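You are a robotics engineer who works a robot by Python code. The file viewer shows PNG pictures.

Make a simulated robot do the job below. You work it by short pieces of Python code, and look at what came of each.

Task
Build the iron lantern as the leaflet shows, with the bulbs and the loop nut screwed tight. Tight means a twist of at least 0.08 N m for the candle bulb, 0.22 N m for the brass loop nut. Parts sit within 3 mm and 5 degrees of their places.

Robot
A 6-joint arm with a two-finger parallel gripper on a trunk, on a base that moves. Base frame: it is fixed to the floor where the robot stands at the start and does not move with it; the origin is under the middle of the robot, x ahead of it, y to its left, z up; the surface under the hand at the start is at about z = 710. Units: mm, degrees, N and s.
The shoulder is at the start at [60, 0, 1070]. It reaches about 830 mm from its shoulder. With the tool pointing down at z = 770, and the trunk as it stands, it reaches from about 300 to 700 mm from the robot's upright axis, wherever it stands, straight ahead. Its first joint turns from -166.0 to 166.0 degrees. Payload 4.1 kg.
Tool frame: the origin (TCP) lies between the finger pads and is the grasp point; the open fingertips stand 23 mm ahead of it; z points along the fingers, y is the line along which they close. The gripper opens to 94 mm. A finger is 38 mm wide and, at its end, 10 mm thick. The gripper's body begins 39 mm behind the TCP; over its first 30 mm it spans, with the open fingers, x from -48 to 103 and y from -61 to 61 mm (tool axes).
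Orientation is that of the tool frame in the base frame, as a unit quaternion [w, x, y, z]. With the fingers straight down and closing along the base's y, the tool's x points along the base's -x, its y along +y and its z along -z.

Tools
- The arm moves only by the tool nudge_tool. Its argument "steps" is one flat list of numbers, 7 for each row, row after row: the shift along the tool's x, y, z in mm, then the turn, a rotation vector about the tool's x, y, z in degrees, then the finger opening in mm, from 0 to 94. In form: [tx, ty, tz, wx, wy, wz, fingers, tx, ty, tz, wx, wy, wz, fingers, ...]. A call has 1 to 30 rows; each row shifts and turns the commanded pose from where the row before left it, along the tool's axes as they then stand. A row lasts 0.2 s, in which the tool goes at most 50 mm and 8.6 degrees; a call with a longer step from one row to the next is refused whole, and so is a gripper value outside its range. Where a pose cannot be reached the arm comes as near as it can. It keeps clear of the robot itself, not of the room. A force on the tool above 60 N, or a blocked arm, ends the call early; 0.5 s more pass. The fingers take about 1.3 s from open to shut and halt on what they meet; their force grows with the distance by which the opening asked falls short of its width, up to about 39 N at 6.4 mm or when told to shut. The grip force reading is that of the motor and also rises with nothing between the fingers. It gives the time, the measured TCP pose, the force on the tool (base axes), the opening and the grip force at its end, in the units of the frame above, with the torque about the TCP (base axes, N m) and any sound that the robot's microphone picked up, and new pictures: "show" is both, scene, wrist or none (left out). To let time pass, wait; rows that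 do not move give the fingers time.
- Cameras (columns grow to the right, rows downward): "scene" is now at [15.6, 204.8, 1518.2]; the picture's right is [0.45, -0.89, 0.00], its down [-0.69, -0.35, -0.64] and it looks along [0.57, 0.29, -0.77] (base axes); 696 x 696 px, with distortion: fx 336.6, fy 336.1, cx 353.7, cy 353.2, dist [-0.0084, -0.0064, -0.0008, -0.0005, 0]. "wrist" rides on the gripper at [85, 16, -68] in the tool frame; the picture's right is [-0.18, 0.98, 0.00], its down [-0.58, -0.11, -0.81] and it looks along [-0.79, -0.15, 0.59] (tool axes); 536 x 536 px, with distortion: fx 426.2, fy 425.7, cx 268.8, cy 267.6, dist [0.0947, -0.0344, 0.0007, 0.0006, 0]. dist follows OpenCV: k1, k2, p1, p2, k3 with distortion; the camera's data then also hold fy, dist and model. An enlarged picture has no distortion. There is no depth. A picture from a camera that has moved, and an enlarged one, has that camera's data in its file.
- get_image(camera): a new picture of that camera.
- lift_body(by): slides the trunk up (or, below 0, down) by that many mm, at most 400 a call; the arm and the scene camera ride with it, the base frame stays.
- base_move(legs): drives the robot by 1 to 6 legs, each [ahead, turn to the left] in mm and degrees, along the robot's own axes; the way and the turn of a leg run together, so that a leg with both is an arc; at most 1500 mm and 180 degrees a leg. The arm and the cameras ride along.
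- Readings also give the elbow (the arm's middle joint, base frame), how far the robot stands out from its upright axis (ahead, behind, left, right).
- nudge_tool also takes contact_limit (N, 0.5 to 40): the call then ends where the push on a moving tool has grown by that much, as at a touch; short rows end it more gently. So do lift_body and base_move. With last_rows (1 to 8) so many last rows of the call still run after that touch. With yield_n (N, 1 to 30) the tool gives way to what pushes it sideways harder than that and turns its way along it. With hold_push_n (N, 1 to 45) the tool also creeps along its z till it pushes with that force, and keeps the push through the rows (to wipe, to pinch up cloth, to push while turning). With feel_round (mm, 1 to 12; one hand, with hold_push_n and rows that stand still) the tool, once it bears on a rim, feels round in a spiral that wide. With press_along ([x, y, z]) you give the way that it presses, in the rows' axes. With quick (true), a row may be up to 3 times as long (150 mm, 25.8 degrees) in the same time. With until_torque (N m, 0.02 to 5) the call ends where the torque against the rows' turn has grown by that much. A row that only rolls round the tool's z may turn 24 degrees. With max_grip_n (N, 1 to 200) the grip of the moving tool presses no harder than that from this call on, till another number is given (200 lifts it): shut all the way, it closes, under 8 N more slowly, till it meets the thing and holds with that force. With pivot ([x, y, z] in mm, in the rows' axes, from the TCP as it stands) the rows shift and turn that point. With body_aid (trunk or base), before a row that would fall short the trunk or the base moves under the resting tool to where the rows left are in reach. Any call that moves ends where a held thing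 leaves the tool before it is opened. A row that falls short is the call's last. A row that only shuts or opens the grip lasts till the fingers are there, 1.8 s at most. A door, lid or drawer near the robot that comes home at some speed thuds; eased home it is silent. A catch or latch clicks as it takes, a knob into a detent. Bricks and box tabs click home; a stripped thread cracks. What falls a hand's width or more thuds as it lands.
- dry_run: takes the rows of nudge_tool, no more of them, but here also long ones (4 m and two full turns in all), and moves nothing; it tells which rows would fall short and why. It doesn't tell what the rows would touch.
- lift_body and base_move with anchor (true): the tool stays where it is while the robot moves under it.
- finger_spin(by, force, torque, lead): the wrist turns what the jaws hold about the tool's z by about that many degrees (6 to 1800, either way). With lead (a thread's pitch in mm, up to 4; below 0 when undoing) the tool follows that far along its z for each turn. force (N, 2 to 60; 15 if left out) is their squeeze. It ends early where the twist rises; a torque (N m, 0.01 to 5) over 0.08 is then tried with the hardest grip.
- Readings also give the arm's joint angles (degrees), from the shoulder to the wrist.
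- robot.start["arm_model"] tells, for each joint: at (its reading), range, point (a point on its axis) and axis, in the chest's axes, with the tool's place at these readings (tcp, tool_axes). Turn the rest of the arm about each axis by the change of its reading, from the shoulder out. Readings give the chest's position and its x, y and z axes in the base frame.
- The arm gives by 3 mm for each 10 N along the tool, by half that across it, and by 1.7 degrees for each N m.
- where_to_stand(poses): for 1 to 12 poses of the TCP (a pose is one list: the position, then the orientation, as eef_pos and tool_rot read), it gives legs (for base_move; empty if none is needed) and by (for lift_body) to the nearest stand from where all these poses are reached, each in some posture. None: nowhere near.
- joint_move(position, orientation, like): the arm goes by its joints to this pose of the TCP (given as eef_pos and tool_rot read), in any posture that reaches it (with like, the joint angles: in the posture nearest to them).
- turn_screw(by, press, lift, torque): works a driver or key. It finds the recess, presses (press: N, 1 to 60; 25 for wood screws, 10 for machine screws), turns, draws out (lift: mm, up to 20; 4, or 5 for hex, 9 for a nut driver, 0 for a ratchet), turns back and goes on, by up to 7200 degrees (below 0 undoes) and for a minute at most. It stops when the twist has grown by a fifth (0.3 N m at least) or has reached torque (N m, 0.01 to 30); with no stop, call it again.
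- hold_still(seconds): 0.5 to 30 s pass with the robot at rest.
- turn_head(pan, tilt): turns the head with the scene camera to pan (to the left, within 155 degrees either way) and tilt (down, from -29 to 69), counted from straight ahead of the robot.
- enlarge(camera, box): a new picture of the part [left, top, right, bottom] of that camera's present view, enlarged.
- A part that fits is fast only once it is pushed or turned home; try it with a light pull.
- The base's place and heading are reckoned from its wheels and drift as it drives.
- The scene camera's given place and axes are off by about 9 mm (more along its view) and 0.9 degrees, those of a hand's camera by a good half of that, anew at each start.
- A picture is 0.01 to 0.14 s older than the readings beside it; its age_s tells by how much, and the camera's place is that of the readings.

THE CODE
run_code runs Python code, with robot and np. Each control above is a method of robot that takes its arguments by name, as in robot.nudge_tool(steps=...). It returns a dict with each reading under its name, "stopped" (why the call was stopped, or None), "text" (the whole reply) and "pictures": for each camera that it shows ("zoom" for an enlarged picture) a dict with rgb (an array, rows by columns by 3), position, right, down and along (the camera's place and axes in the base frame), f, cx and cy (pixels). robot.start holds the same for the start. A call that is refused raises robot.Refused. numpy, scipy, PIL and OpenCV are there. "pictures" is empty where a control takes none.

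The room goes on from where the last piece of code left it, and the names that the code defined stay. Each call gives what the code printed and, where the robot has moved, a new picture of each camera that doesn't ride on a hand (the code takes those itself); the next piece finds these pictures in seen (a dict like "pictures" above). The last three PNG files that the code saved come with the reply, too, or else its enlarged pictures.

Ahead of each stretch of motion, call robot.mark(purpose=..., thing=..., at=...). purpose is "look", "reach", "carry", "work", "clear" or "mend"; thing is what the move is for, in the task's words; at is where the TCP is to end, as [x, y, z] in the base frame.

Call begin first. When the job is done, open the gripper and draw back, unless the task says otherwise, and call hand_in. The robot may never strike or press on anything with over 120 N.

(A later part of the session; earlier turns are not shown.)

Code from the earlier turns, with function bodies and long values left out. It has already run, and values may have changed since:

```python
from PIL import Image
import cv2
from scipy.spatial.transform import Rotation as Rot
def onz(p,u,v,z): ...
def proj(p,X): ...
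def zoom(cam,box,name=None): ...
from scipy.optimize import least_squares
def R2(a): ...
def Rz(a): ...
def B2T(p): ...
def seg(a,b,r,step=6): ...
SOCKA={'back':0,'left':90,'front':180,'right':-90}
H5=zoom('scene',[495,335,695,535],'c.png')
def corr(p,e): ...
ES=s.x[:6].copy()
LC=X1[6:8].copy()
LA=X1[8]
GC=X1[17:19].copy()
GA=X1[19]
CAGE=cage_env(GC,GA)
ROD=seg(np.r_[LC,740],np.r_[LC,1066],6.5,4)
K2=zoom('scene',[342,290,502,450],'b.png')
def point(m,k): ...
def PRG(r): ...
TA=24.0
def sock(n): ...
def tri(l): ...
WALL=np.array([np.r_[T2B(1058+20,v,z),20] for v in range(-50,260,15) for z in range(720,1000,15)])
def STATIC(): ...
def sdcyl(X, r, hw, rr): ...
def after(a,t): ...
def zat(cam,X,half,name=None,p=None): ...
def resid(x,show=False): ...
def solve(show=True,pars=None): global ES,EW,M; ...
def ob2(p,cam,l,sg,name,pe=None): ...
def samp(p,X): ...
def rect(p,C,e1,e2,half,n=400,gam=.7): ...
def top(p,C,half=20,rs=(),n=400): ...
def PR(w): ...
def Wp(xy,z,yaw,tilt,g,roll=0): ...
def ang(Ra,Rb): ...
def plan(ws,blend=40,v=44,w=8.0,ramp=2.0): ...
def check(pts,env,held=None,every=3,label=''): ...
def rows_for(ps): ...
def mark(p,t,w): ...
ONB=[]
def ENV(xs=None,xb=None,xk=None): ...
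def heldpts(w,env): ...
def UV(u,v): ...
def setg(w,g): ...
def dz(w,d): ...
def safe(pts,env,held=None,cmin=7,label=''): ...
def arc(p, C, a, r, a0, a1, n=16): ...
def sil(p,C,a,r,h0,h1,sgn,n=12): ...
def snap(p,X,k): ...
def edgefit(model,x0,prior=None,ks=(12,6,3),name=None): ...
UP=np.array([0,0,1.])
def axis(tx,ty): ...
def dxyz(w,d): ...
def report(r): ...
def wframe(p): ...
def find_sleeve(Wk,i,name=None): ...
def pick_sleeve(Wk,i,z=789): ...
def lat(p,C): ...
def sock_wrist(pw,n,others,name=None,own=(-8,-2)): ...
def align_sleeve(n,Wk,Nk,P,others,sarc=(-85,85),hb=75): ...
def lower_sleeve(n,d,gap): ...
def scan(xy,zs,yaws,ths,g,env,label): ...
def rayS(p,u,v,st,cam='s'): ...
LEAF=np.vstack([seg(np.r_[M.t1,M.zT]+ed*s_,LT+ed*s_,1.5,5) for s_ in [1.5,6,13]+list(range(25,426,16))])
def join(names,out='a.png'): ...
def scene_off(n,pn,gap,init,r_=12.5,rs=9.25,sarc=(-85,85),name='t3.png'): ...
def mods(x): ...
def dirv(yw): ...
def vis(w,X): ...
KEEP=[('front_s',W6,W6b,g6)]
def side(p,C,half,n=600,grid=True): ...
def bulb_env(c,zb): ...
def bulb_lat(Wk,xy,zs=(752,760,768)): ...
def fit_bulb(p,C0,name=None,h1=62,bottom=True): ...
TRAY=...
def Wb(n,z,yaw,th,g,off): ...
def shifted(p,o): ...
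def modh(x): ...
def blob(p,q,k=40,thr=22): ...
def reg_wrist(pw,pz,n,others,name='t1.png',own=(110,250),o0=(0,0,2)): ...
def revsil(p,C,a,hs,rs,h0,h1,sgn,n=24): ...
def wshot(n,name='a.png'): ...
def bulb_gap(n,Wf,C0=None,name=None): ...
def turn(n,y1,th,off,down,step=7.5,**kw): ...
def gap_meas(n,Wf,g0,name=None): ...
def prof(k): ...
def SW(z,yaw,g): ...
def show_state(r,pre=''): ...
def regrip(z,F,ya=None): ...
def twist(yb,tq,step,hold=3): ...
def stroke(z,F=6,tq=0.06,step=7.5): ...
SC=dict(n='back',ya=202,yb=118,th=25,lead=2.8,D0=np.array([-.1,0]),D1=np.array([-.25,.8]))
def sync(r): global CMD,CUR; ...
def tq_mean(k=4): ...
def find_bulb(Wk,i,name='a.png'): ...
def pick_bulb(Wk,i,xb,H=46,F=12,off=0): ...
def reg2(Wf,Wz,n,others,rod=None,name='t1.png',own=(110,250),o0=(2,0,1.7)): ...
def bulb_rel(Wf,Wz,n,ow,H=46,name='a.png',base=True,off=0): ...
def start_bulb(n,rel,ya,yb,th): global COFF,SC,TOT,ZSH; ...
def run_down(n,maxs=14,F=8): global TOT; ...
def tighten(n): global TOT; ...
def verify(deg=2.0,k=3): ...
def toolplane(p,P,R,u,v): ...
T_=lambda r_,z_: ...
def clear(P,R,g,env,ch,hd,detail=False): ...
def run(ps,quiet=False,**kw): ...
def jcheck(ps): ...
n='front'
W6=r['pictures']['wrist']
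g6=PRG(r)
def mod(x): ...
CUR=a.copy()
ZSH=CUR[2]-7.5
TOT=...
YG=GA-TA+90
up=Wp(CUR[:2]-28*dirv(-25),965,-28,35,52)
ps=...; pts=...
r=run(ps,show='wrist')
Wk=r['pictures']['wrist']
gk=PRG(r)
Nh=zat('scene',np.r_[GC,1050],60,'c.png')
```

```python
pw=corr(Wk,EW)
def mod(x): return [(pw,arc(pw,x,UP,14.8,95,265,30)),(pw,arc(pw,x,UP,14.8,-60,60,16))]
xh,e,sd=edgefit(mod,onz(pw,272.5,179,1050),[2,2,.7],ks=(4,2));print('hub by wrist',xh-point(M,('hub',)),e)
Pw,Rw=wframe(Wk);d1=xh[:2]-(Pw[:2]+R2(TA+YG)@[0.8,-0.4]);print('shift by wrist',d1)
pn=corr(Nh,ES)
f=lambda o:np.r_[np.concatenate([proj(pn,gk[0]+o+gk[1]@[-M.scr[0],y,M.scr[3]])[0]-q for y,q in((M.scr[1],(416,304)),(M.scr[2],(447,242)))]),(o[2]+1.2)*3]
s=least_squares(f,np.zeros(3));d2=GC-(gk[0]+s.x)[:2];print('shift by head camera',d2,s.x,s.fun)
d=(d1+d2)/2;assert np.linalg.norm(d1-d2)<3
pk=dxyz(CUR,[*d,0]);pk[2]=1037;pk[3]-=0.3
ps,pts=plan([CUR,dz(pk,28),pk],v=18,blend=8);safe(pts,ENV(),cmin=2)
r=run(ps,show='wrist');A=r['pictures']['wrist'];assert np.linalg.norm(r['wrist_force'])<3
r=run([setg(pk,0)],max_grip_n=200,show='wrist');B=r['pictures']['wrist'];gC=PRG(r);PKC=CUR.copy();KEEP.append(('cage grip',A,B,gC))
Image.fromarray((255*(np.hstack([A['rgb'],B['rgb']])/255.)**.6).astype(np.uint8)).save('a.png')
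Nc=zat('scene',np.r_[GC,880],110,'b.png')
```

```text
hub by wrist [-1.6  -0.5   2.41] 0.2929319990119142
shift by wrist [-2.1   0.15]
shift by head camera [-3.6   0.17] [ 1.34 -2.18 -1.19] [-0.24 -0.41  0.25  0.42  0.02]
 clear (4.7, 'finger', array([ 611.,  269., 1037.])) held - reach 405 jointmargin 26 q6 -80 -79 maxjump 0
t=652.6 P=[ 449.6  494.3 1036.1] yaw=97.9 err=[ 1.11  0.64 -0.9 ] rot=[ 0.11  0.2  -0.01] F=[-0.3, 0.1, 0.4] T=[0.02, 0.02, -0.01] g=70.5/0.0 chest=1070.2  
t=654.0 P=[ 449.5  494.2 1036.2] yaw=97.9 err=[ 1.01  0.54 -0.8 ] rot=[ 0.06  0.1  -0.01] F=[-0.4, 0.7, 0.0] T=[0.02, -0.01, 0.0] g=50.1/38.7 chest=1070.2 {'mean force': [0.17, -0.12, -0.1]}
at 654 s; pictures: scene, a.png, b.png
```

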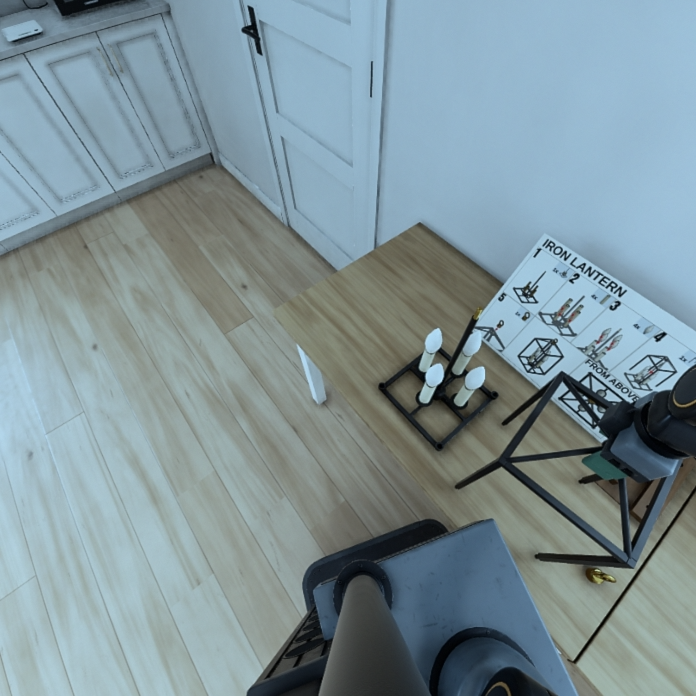

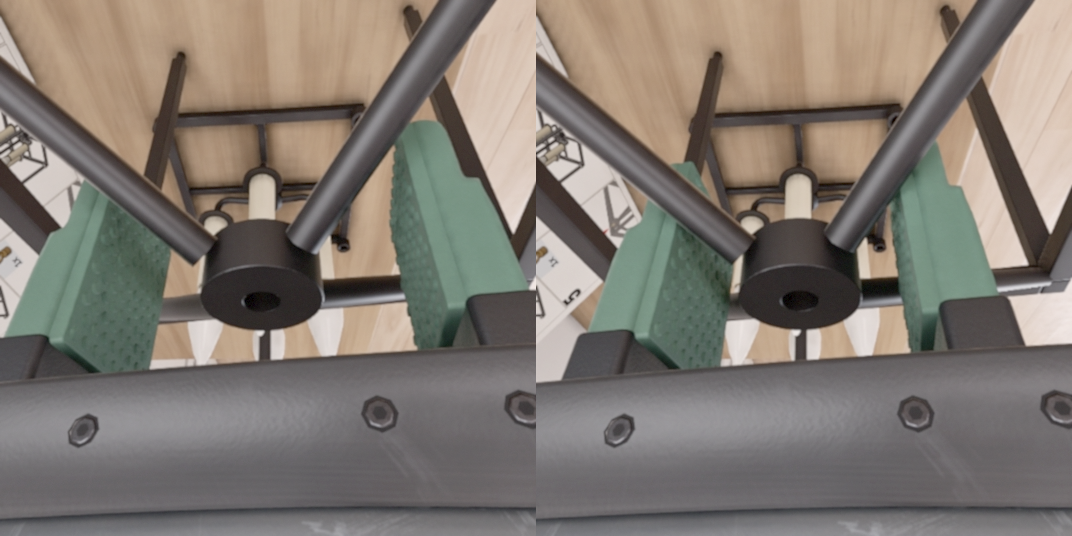

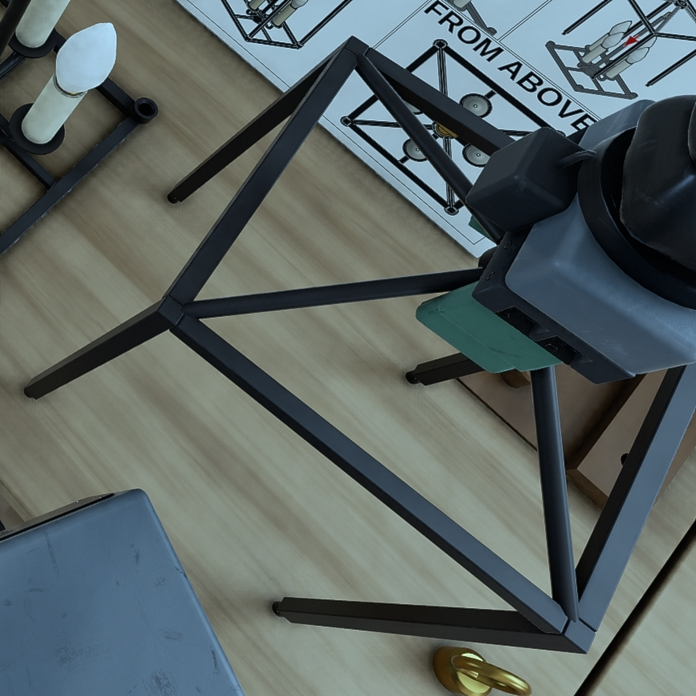

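```python
def cups_now(keys=((-1,1),(-1,-1),(1,-1))):
    out={}
    for k in keys:
        C=point(M,('cup',)+k);p=corr(zat('scene',C,20),ES)
        def mod(x): return [(p,arc(p,np.r_[x[:2],C[2]-x[3]],UP,x[2],100,260,30))]
        out[k]=top(p,C,15,(4.7,9.5),300)
    return out
Nt=zat('scene',point(M,('tip',)),20);c_=cups_now()
Image.fromarray(np.hstack(list(c_.values())+[top(corr(Nt,ES),point(M,('tip',)),15,(3,),300)])).save('a.png')
CAGE0=CAGE.copy();held=heldpts(dxyz(CUR,np.r_[GC-CUR[:2],0]),CAGE0[::2])
def STATIC(): return np.vstack([ROD,LEAF,WALL,TRAY])
base=np.vstack([seg(point(M,('cup',)+a_)-[0,0,10],point(M,('cup',)+b_)-[0,0,10],10) for a_,b_ in(((1,1),(1,-1)),((1,-1),(-1,-1)),((-1,-1),(-1,1)),((-1,1),(1,1)))]+[[np.r_[sock(m),766,21]] for m in SOCKA])
dl=LC-GC;yf=PKC[3]-(GA-LA);du=B2T(np.r_[dl,0])[0]
tg=Wp(PKC[:2]+dl,PKC[2]+50,yf,0,50)
ps,pts=plan([setg(PKC,50),Wp(PKC[:2],PKC[2]+30,PKC[3],0,50),Wp(PKC[:2]+UV(du,30),PKC[2]+122,yf,0,50),Wp(tg[:2],PKC[2]+122,yf,0,50),tg],blend=[20,60,40],v=30,ramp=3)
safe(pts[12:],np.vstack([ENV(),base]),held);jcheck(ps);print(len(ps))
ps[:,6]=0
mark('carry','cage',dz(tg,-37))
r=run(ps,show='wrist');W6=r['pictures']['wrist'];g6=PRG(r);KEEP.append(('cage over',W6,None,g6))
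Image.fromarray((255*(W6['rgb']/255.)**.6).astype(np.uint8)).save('b.png')
N6=zat('scene',np.r_[LC,880],95,'c.png')
```

```text
clear (16.0, 'finger', array([ 626.,  544., 1087.])) held (-4.6, array([ 626.,  544., 1087.])) reach 580 jointmargin 28 q6 -79 -42 maxjump 2
Traceback (most recent call last):
  File "code113", line 16, in <module>
    safe(pts[12:],np.vstack([ENV(),base]),held);jcheck(ps);print(len(ps))
    ~~~~^^^^^^^^^^^^^^^^^^^^^^^^^^^^^^^^^^^^^^^
  File "code34", line 5, in safe
    assert c>=cmin and D<649 and j>2,'not safe'
           ^^^^^^^^^^^^^^^^^^^^^^^^^
AssertionError: not safe
at 654 s; pictures: a.png
```

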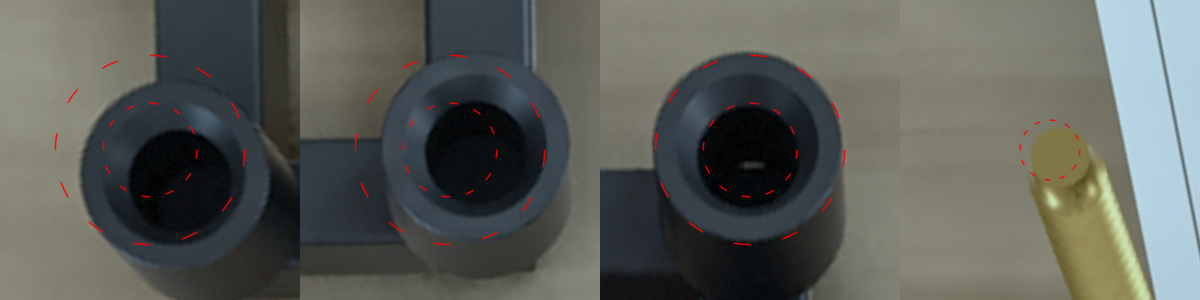

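```python
cupm={(-1,1):point(M,('cup',-1,1))[:2]+UV(-2.6,-2.6),(-1,-1):point(M,('cup',-1,-1))[:2]+UV(0.05,-2.65),(1,-1):point(M,('cup',1,-1))[:2]+UV(0.3,0.2)}
s=least_squares(lambda x:np.concatenate([x[:2]+R2(x[2])@np.array(k)*M.h-v for k,v in cupm.items()]),[*LC,LA]);print(s.x-[*LC,LA],s.fun)
LC=s.x[:2].copy();LA=s.x[2];M.LC=LC;M.LA=LA;ROD=seg(np.r_[LC,740],np.r_[LC,M.zt-5],6.5,4)
hc=CAGE0[CAGE0[:,3]<10][::2];held=heldpts(dxyz(CUR,np.r_[GC-CUR[:2],0]),hc)
dl=LC-GC;yf=PKC[3]-(GA-LA);du=B2T(np.r_[dl,0])[0]
tg=Wp(PKC[:2]+dl,PKC[2]+50,yf,0,50)
ps,pts=plan([setg(PKC,50),Wp(PKC[:2],PKC[2]+30,PKC[3],0,50),Wp(PKC[:2]+UV(du,30),PKC[2]+122,yf,0,50),Wp(tg[:2],PKC[2]+122,yf,0,50),tg],blend=[20,60,40],v=30,ramp=3)
safe(pts[12:],np.vstack([ENV(),base]),held);jcheck(ps);print(len(ps))
ps[:,6]=0
mark('carry','cage',dz(tg,-37))
r=run(ps,show='wrist');W6=r['pictures']['wrist'];g6=PRG(r);KEEP.append(('cage over',W6,None,g6))
Image.fromarray((255*(W6['rgb']/255.)**.6).astype(np.uint8)).save('b.png')
N6=zat('scene',np.r_[LC,880],95,'c.png')
```

```text
[-0.62 -1.61  0.8 ] [ 0.01 -0.03  0.11  0.1  -0.12 -0.06]
 clear (16.0, 'finger', array([ 625.,  543., 1087.])) held (9.2, array([ 625.,  543., 1087.])) reach 578 jointmargin 28 q6 -79 -43 maxjump 2
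min q5 54.7 max step per row [4. 4. 6. 0. 5. 4.]
17
t=658.4 P=[ 350.2  749.3 1086.8] yaw=90.6 err=[ 0.1  -0.93 -0.2 ] rot=[-0.16 -0.03  0.19] F=[0.1, -0.4, -8.3] T=[0.01, 0.01, -0.01] g=50.1/38.7 chest=1070.2
at 658 s; pictures: scene, b.png, c.png
```

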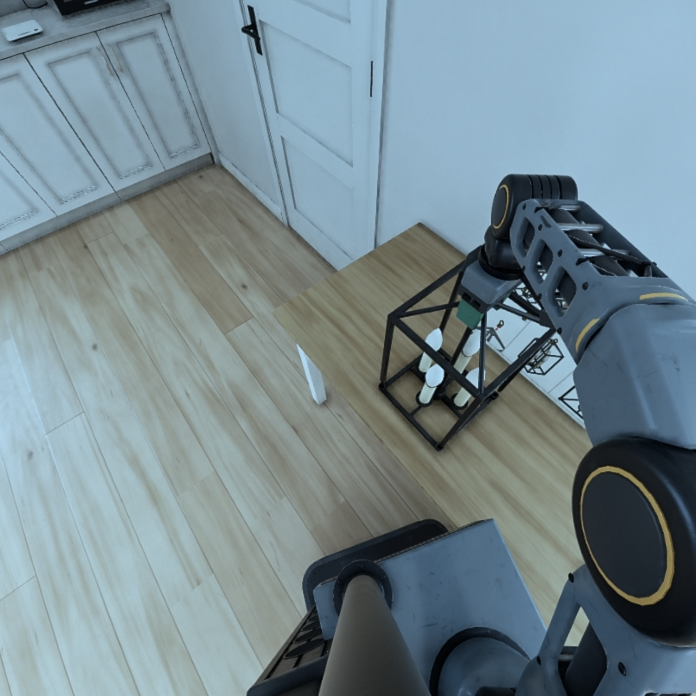

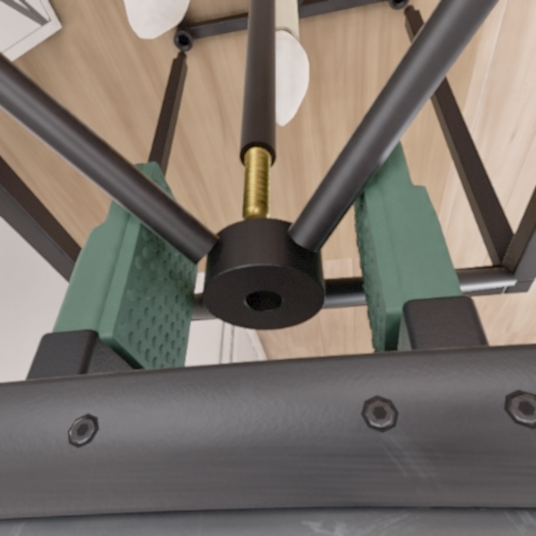

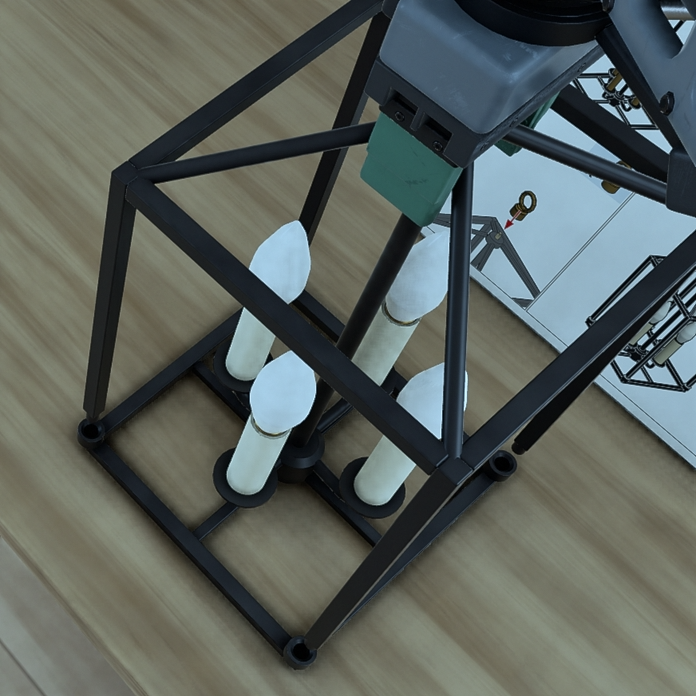

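```python
def barsil(p,A,B,e1,e2,w,t0,t1,n=14):
    mid=A+(B-A)*(t0+t1)/2;nn=np.cross(B-A,mid-p['position']);cs=[w*(i*e1+j*e2) for i in(1,-1) for j in(1,-1)];v=[c@nn for c in cs]
    return [(p,A+(B-A)*np.linspace(t0,t1,n)[:,None]+cs[k]) for k in(int(np.argmax(v)),int(np.argmin(v)))]
HF=M.zf-M.zT;HH=M.zh-M.zT
def cage_pose(x): return np.r_[LC,M.zh]+x[:3],Rot.from_rotvec(np.radians(x[3:6])).as_matrix()@Rz(LA)
def cage_mod(p,x,spec):
    O,R=cage_pose(x);Q=lambda i,j,h:O+R@[i*M.h,j*M.h,h-HH];o=[]
    for kind,a_,b_,t0,t1 in spec:
        if kind=='post': o+=barsil(p,Q(*a_,0),Q(*a_,HF),R[:,0],R[:,1],x[6],t0,t1)
        else: A,B=Q(*a_,HF-5),Q(*b_,HF-5);o+=barsil(p,A,B,np.cross(R[:,2],B-A)/np.linalg.norm(B-A),R[:,2],x[6],t0,t1)
    return o
spec=[('post',(-1,1),None,.06,.85),('post',(-1,-1),None,.3,.85),('post',(1,-1),None,.06,.35),('post',(1,1),None,.4,.58),('bar',(-1,1),(-1,-1),.12,.4),('bar',(-1,1),(1,1),.25,.8),('bar',(-1,-1),(1,-1),.55,.8)]
pn=corr(N6,ES);pc_=corr(Nc,ES)
x0c,e,sd=edgefit(lambda x:cage_mod(pc_,x,[q for q in spec if q[1]!=(1,-1)]),[*(GC-LC),0,0,0,GA-LA,5],[3,3,3,1,1,1,.3],ks=(4,2));print('standing cage vs model',x0c-[*(GC-LC),0,0,0,GA-LA,0],e,sd)
xc,e,sd=edgefit(lambda x:cage_mod(pn,x,spec),[0,0,49,0,0,0,5],[3,3,2,1,1,1,.3],ks=(7,4,2),name='t1.png');print('held cage',xc,e,sd)
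O,R=cage_pose(xc);print('hub off',O[:2]-LC,'feet off',[(k,(O+R@[k[0]*M.h,k[1]*M.h,-HH]-point(M,('cup',)+k)).round(1)) for k in((-1,1),(-1,-1),(1,-1),(1,1))])
W6a=zoom('wrist',[140,95,380,335]);pz=corr(W6a,EW);pw=corr(W6,EW)
def mod(x):
    H=x[:3];K=x[3:6]
    return [(pz,arc(pz,H,UP,14.8,110,250,24)),(pz,sil(pz,H,UP,14.8,-3,-.5,-1,4)),(pz,arc(pz,H-[0,0,x[6]],UP,14.8,-28,28,12)),(pz,sil(pz,K,UP,6,-20,-3,1)),(pz,sil(pz,K,UP,6,-20,-3,-1)),(pz,arc(pz,K,UP,3.95,-60,60,12)),(pz,sil(pz,K,UP,3.95,8,22,1)),(pz,sil(pz,K,UP,3.95,8,22,-1))]
Pw,Rw=wframe(W6);H0=onz(pw,263,300,Pw[2]+13.5);K0=onz(pw,258,156,H0[2]-(M.zh+xc[2]-M.zr))
xw,e,sd=edgefit(mod,[*H0,*K0,14],[3,3,1,3,3,1,1],ks=(8,4,2),name='t2.png');Rh=R2(-TA-CUR[3])
print('hub rel wframe',Rh@(xw[:2]-Pw[:2]),xw[2]-Pw[2],'hub - rod along/left',Rh@(xw[:2]-xw[3:5]),'dz',xw[2]-xw[5],'hub height',xw[6],e,sd)
join(['t1.png','t2.png'])
```

```text
standing cage vs model [-0.92 -0.21  0.26 -0.01  0.03 -0.1   5.2 ] 0.03376644797409034 [0.19 0.11 0.29 0.04 0.07 0.04 0.03]
held cage [-2.39 -1.13 50.64 -0.11 -0.12  0.08  5.14] 0.19892390187095602 [0.16 0.24 0.33 0.07 0.06 0.04 0.03]
hub off [-2.39 -1.13] feet off [((-1, 1), array([-1.8, -2. , 28.1])), ((-1, -1), array([-1.5, -1.9, 28.6])), ((1, -1), array([-1.6, -1.6, 28.8])), ((1, 1), array([-1.9, -1.7, 28.3]))]
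hub rel wframe [-0.05 -0.06] 12.840787410637631 hub - rod along/left [-3.39  3.67] dz 57.585624360497604 hub height 14.211007274281208 0.27141910521164625 [0.17 0.46 0.26 0.09 0.45 0.61 0.23]
at 658 s; pictures: a.png
```

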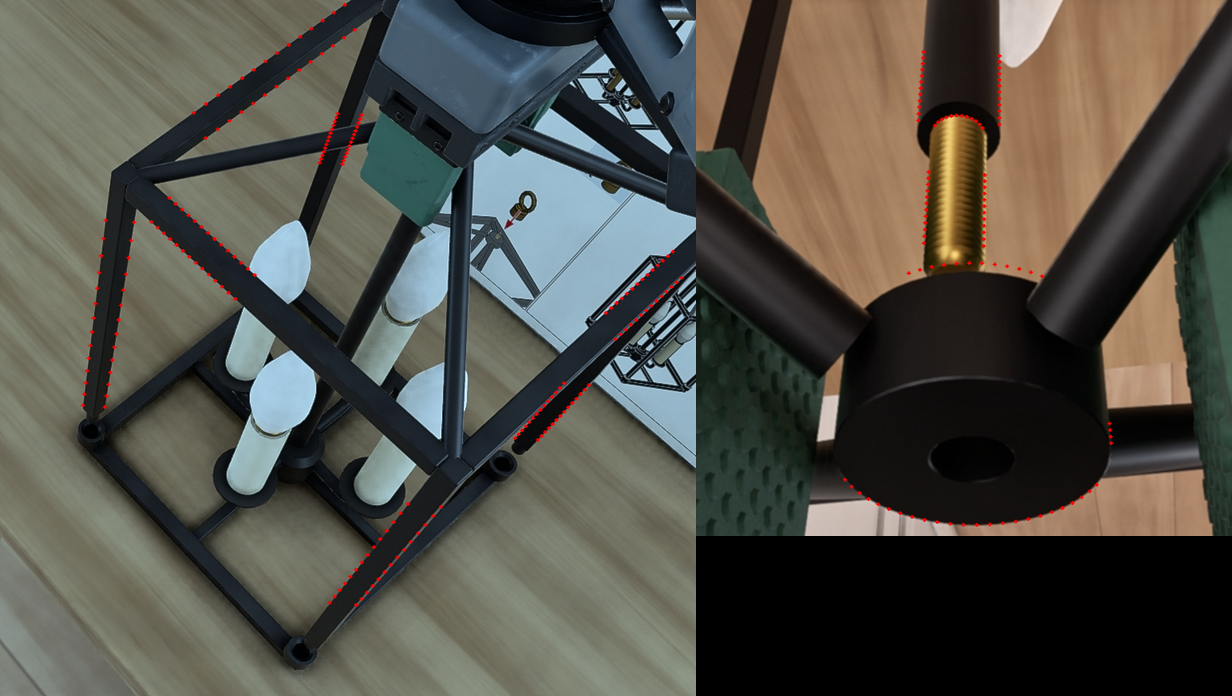

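```python
for hz in (12,13,14):
    H0=onz(pz,275.5,458.5,Pw[2]+hz);K0=onz(pz,262,134,Pw[2]+hz-54.2);print(hz,Rh@(H0-K0)[:2],'hub radius',np.linalg.norm(onz(pz,139,452,Pw[2]+hz)-onz(pz,413,445,Pw[2]+hz))/2)
z0=CUR[2];a=dxyz(CUR,[2.35,1.45,-5]);zs=z0-37.5
Z=list(np.arange(z0-8,z0-17,-2.))+list(np.arange(z0-19,z0-26,-3.))+list(np.arange(z0-27,zs-4.1,-2.))
r=run([a]+[dz(a,z-a[2]) for z in Z],contact_limit=5,show='wrist');print('lowered',z0-CUR[2],'seat about',z0-zs)
Image.fromarray((255*(r['pictures']['wrist']['rgb']/255.)**.6).astype(np.uint8)).save('b.png')
N7=zat('scene',np.r_[LC,800],75,'c.png')
```

```text
12 [0.74 2.78] hub radius 14.627973994408153
13 [-0.03  2.91] hub radius 14.365988021743949
14 [-0.79  3.04] hub radius 14.1040020490797
t=662.3 P=[ 352.7  750.  1048.3] yaw=90.6 err=[ 0.25 -1.68  2.3 ] rot=[0.06 0.1  0.28] F=[1.4, -0.1, -3.8] T=[0.05, 0.06, -0.03] g=49.9/38.1 chest=1070.3  
lowered 41.0 seat about 37.5
at 662 s; pictures: scene, b.png, c.png
```

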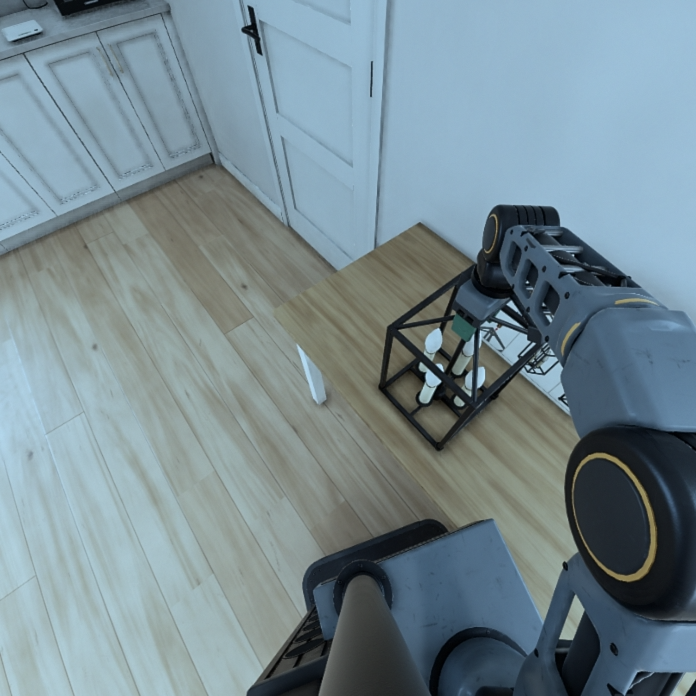

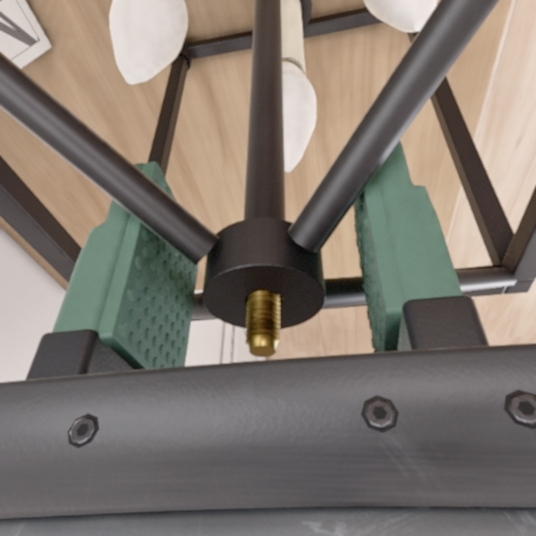

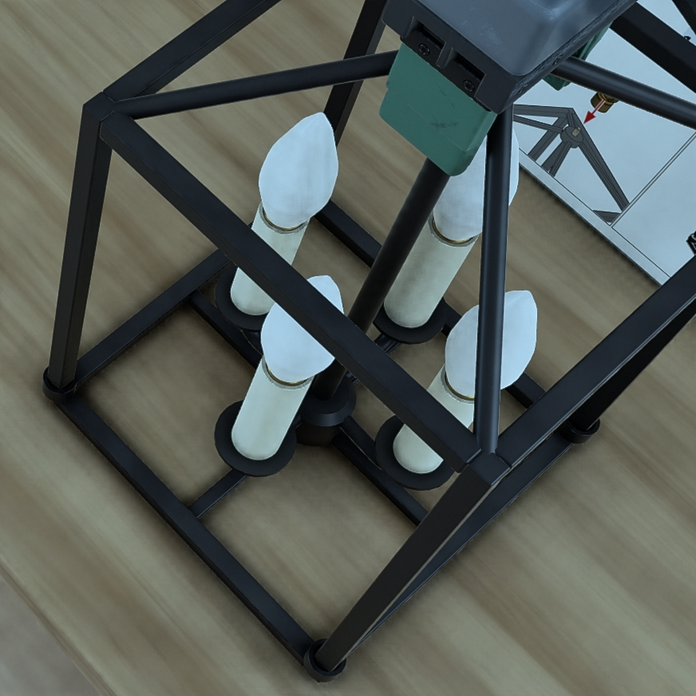

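```python
b=dz(CUR,-5);mark('work','cage',b)
r=run([dz(CUR,-2),dz(CUR,-4),b,b,b],show='wrist')
ims=[(255*(zat('scene',point(M,('cup',)+k)+[0,0,5],16)['rgb']/255.)**.55).astype(np.uint8) for k in((-1,1),(-1,-1),(1,-1))]
Wq=zat('wrist',point(M,('cup',1,1)),40);ims.append(cv2.resize((255*(Wq['rgb']/255.)**.55).astype(np.uint8),(696,696)))
Image.fromarray(np.vstack([np.hstack(ims[:2]),np.hstack(ims[2:])])[::1,::1]).resize((1000,1000)).save('a.png')
N7=zat('scene',np.r_[LC,880],95);pn=corr(N7,ES)
xc,e,sd=edgefit(lambda x:cage_mod(pn,x,spec),[0,0,12,0,0,0,5.15],[3,3,2,1,1,1,.3],ks=(5,3,2));print('cage',xc,e)
```

```text
t=663.3 P=[ 352.8  750.  1048.2] yaw=90.6 err=[ 0.35 -1.68  7.2 ] rot=[0.22 0.13 0.28] F=[0.2, -1.1, 6.3] T=[0.29, -0.25, -0.03] g=49.9/38.5 chest=1070.3 {'mean force': [-0.06, -1.47, 7.25]} 
cage [ 0.1  -0.33 10.71  0.12 -0.02  0.04  5.16] 0.18597565985357875
at 663 s; pictures: scene, a.png
```

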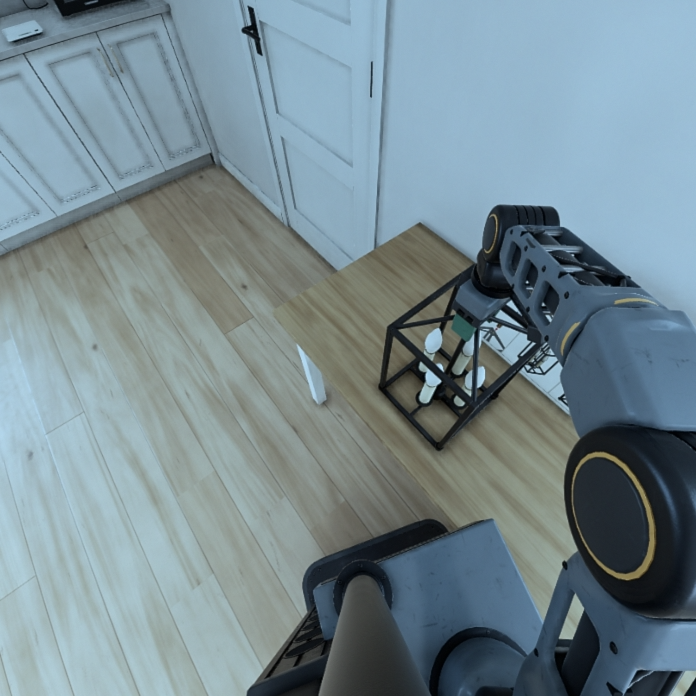

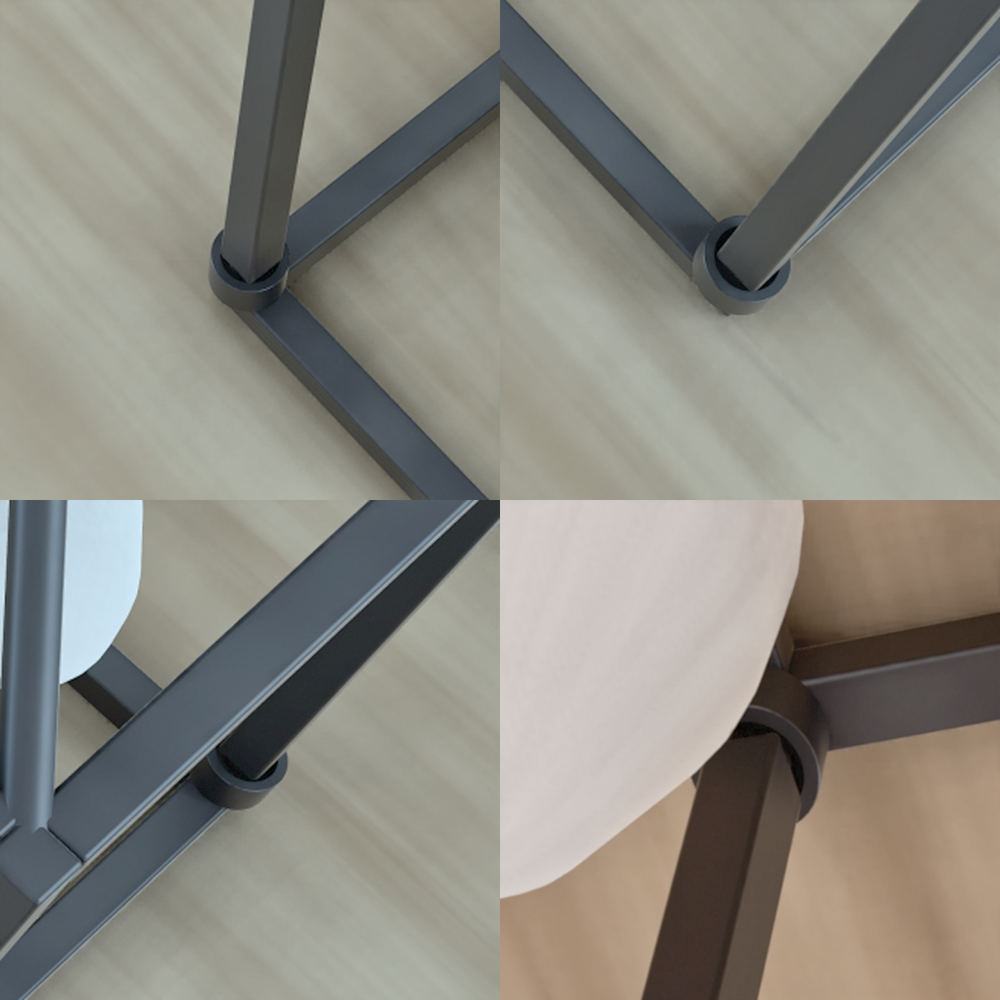

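```python
NUT0,e_=tri([rayS(H5,390,428,0),rayS(K2,593,535,1)]);print(B2T(NUT0),e_)
Nn=zat('scene',NUT0+[0,0,18],26)
def crop(p,c,h): return cv2.resize(p['rgb'][c[1]-h:c[1]+h,c[0]-h:c[0]+h],(696,696),interpolation=cv2.INTER_CUBIC)
Image.fromarray(np.hstack([Nn['rgb'],crop(H5,(412,428),58),crop(K2,(604,522),58)])).save('a.png')
```

```text
[581.77  64.71 724.75] [0.13, 0.13]
at 663 s; pictures: none, as the robot has not moved
```

```python
import os
print(os.getcwd(), os.listdir('.')[:50])
print(NUT0, CUR)
from PIL import Image
im=Image.open('a.png'); print(im.size); im.save('b.png')
```

```text
/workdir/runs/start0 ['now.json', '.link', '.new', 'a.png', '.mark', 'c.png', '.shown', 'printed.txt', 'pics', 'b.png']
[505.16 295.74 724.75] [ 352.45  751.68 1041.     90.62    0.      0.      0.  ]
(2088, 696)
at 663 s; pictures: none, as the robot has not moved
```

View /workdir/runs/start0/b.png

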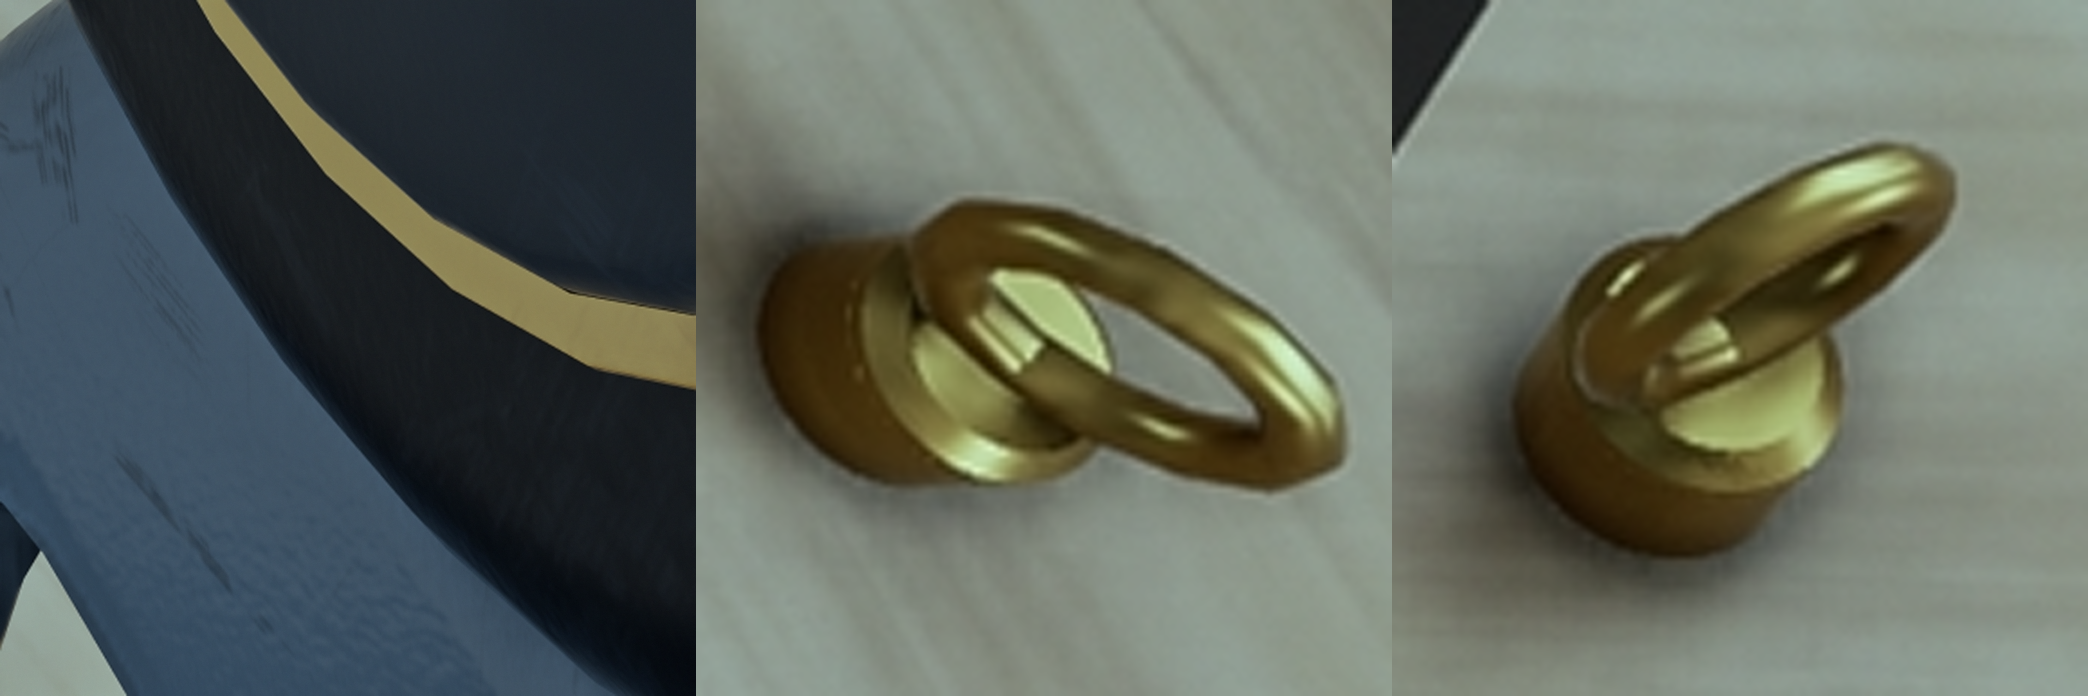

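```python
S=robot.get_image(camera='scene')['pictures']['scene']
Image.fromarray(np.hstack([H5['rgb'],K2['rgb'],S['rgb']])).save('c.png')
print(M.dr,M.dr1)
```

```text
[-17.06   7.63   0.09   0.5 ] [-0.73  0.89 -0.1  -0.52]
at 663 s; pictures: none, as the robot has not moved
```

View /workdir/runs/start0/c.png

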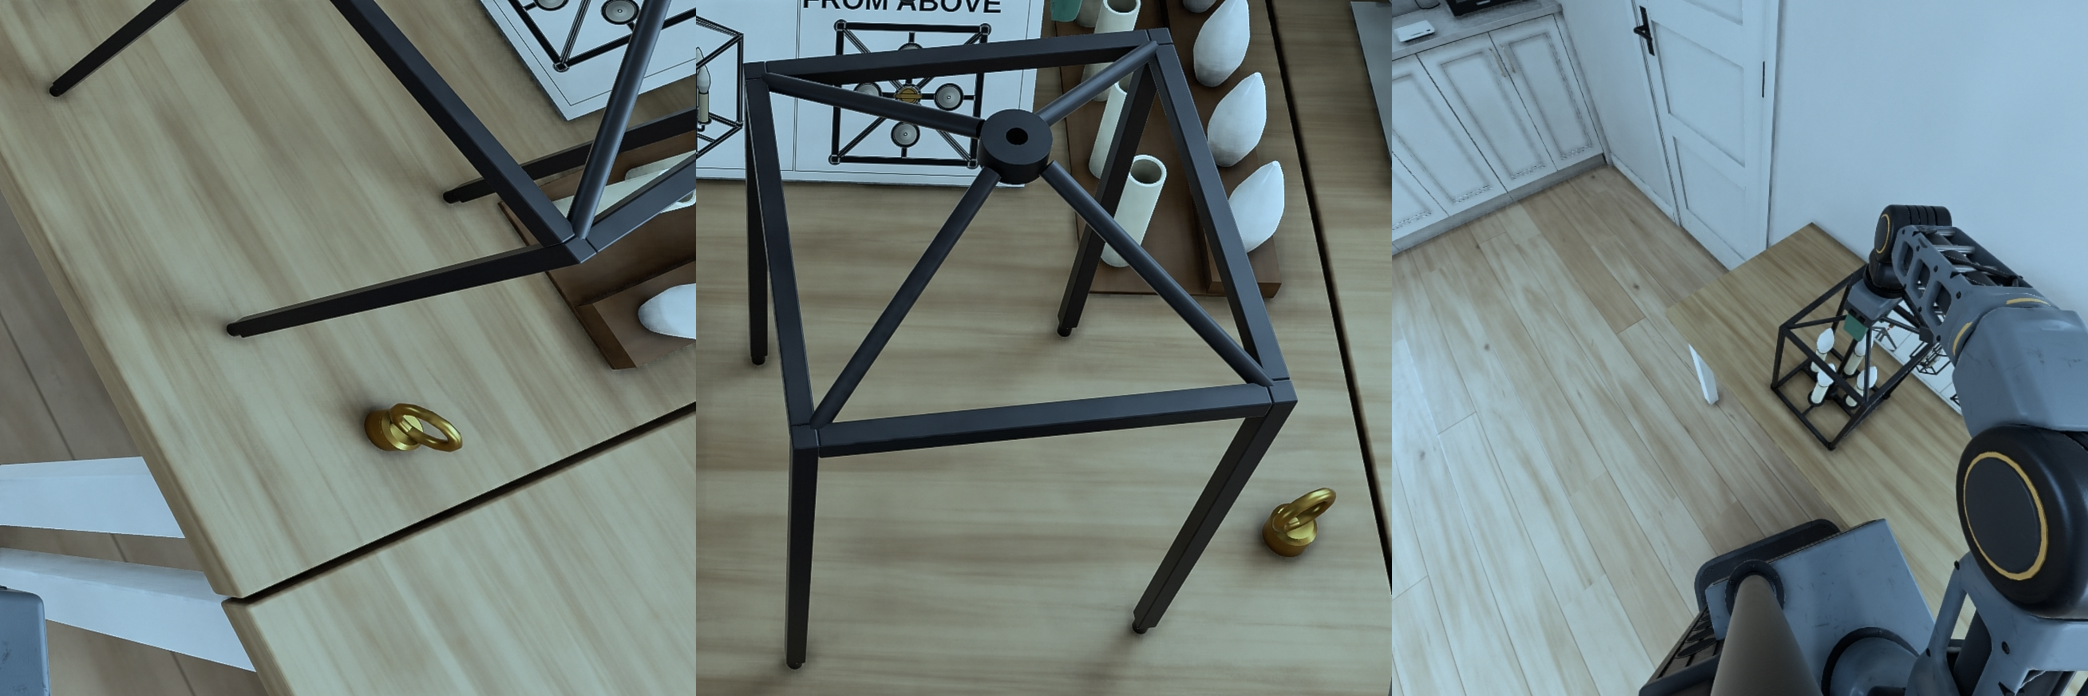

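```python
def instand(p,st):
    q=corr(p,ES)
    if st==2: return q
    dr=M.dr if st==0 else M.dr1;Ri=Rz(-dr[3]);q=dict(q)
    q['position']=Ri@(q['position']-dr[:3]-[111,242,0])+[111,242,0]
    for k in('right','down','along'): q[k]=Ri@q[k]
    return q
def nutmask(p,c,half,sc=6):
    c=np.round(c).astype(int);im=p['rgb'][c[1]-half:c[1]+half,c[0]-half:c[0]+half]
    im=cv2.resize(im,None,fx=sc,fy=sc,interpolation=cv2.INTER_CUBIC).astype(float)
    s=(im[...,0]-im[...,2])/(im[...,0]+im[...,2]+10)
    return im.astype(np.uint8),s,c-half
PH=instand(H5,0);PK=instand(K2,1)
o=[];NM=[]
for p in(PH,PK):
    im,s,org=nutmask(p,proj(p,NUT0+[0,0,12])[0],60);NM.append((p,im,s,org));o+=[im,np.repeat((np.clip(s*1.5,0,1)*255).astype(np.uint8)[...,None],3,2)]
Image.fromarray(np.vstack([np.hstack(o[:2]),np.hstack(o[2:])])).save('a.png')
```

```text
at 663 s; pictures: a.png
```

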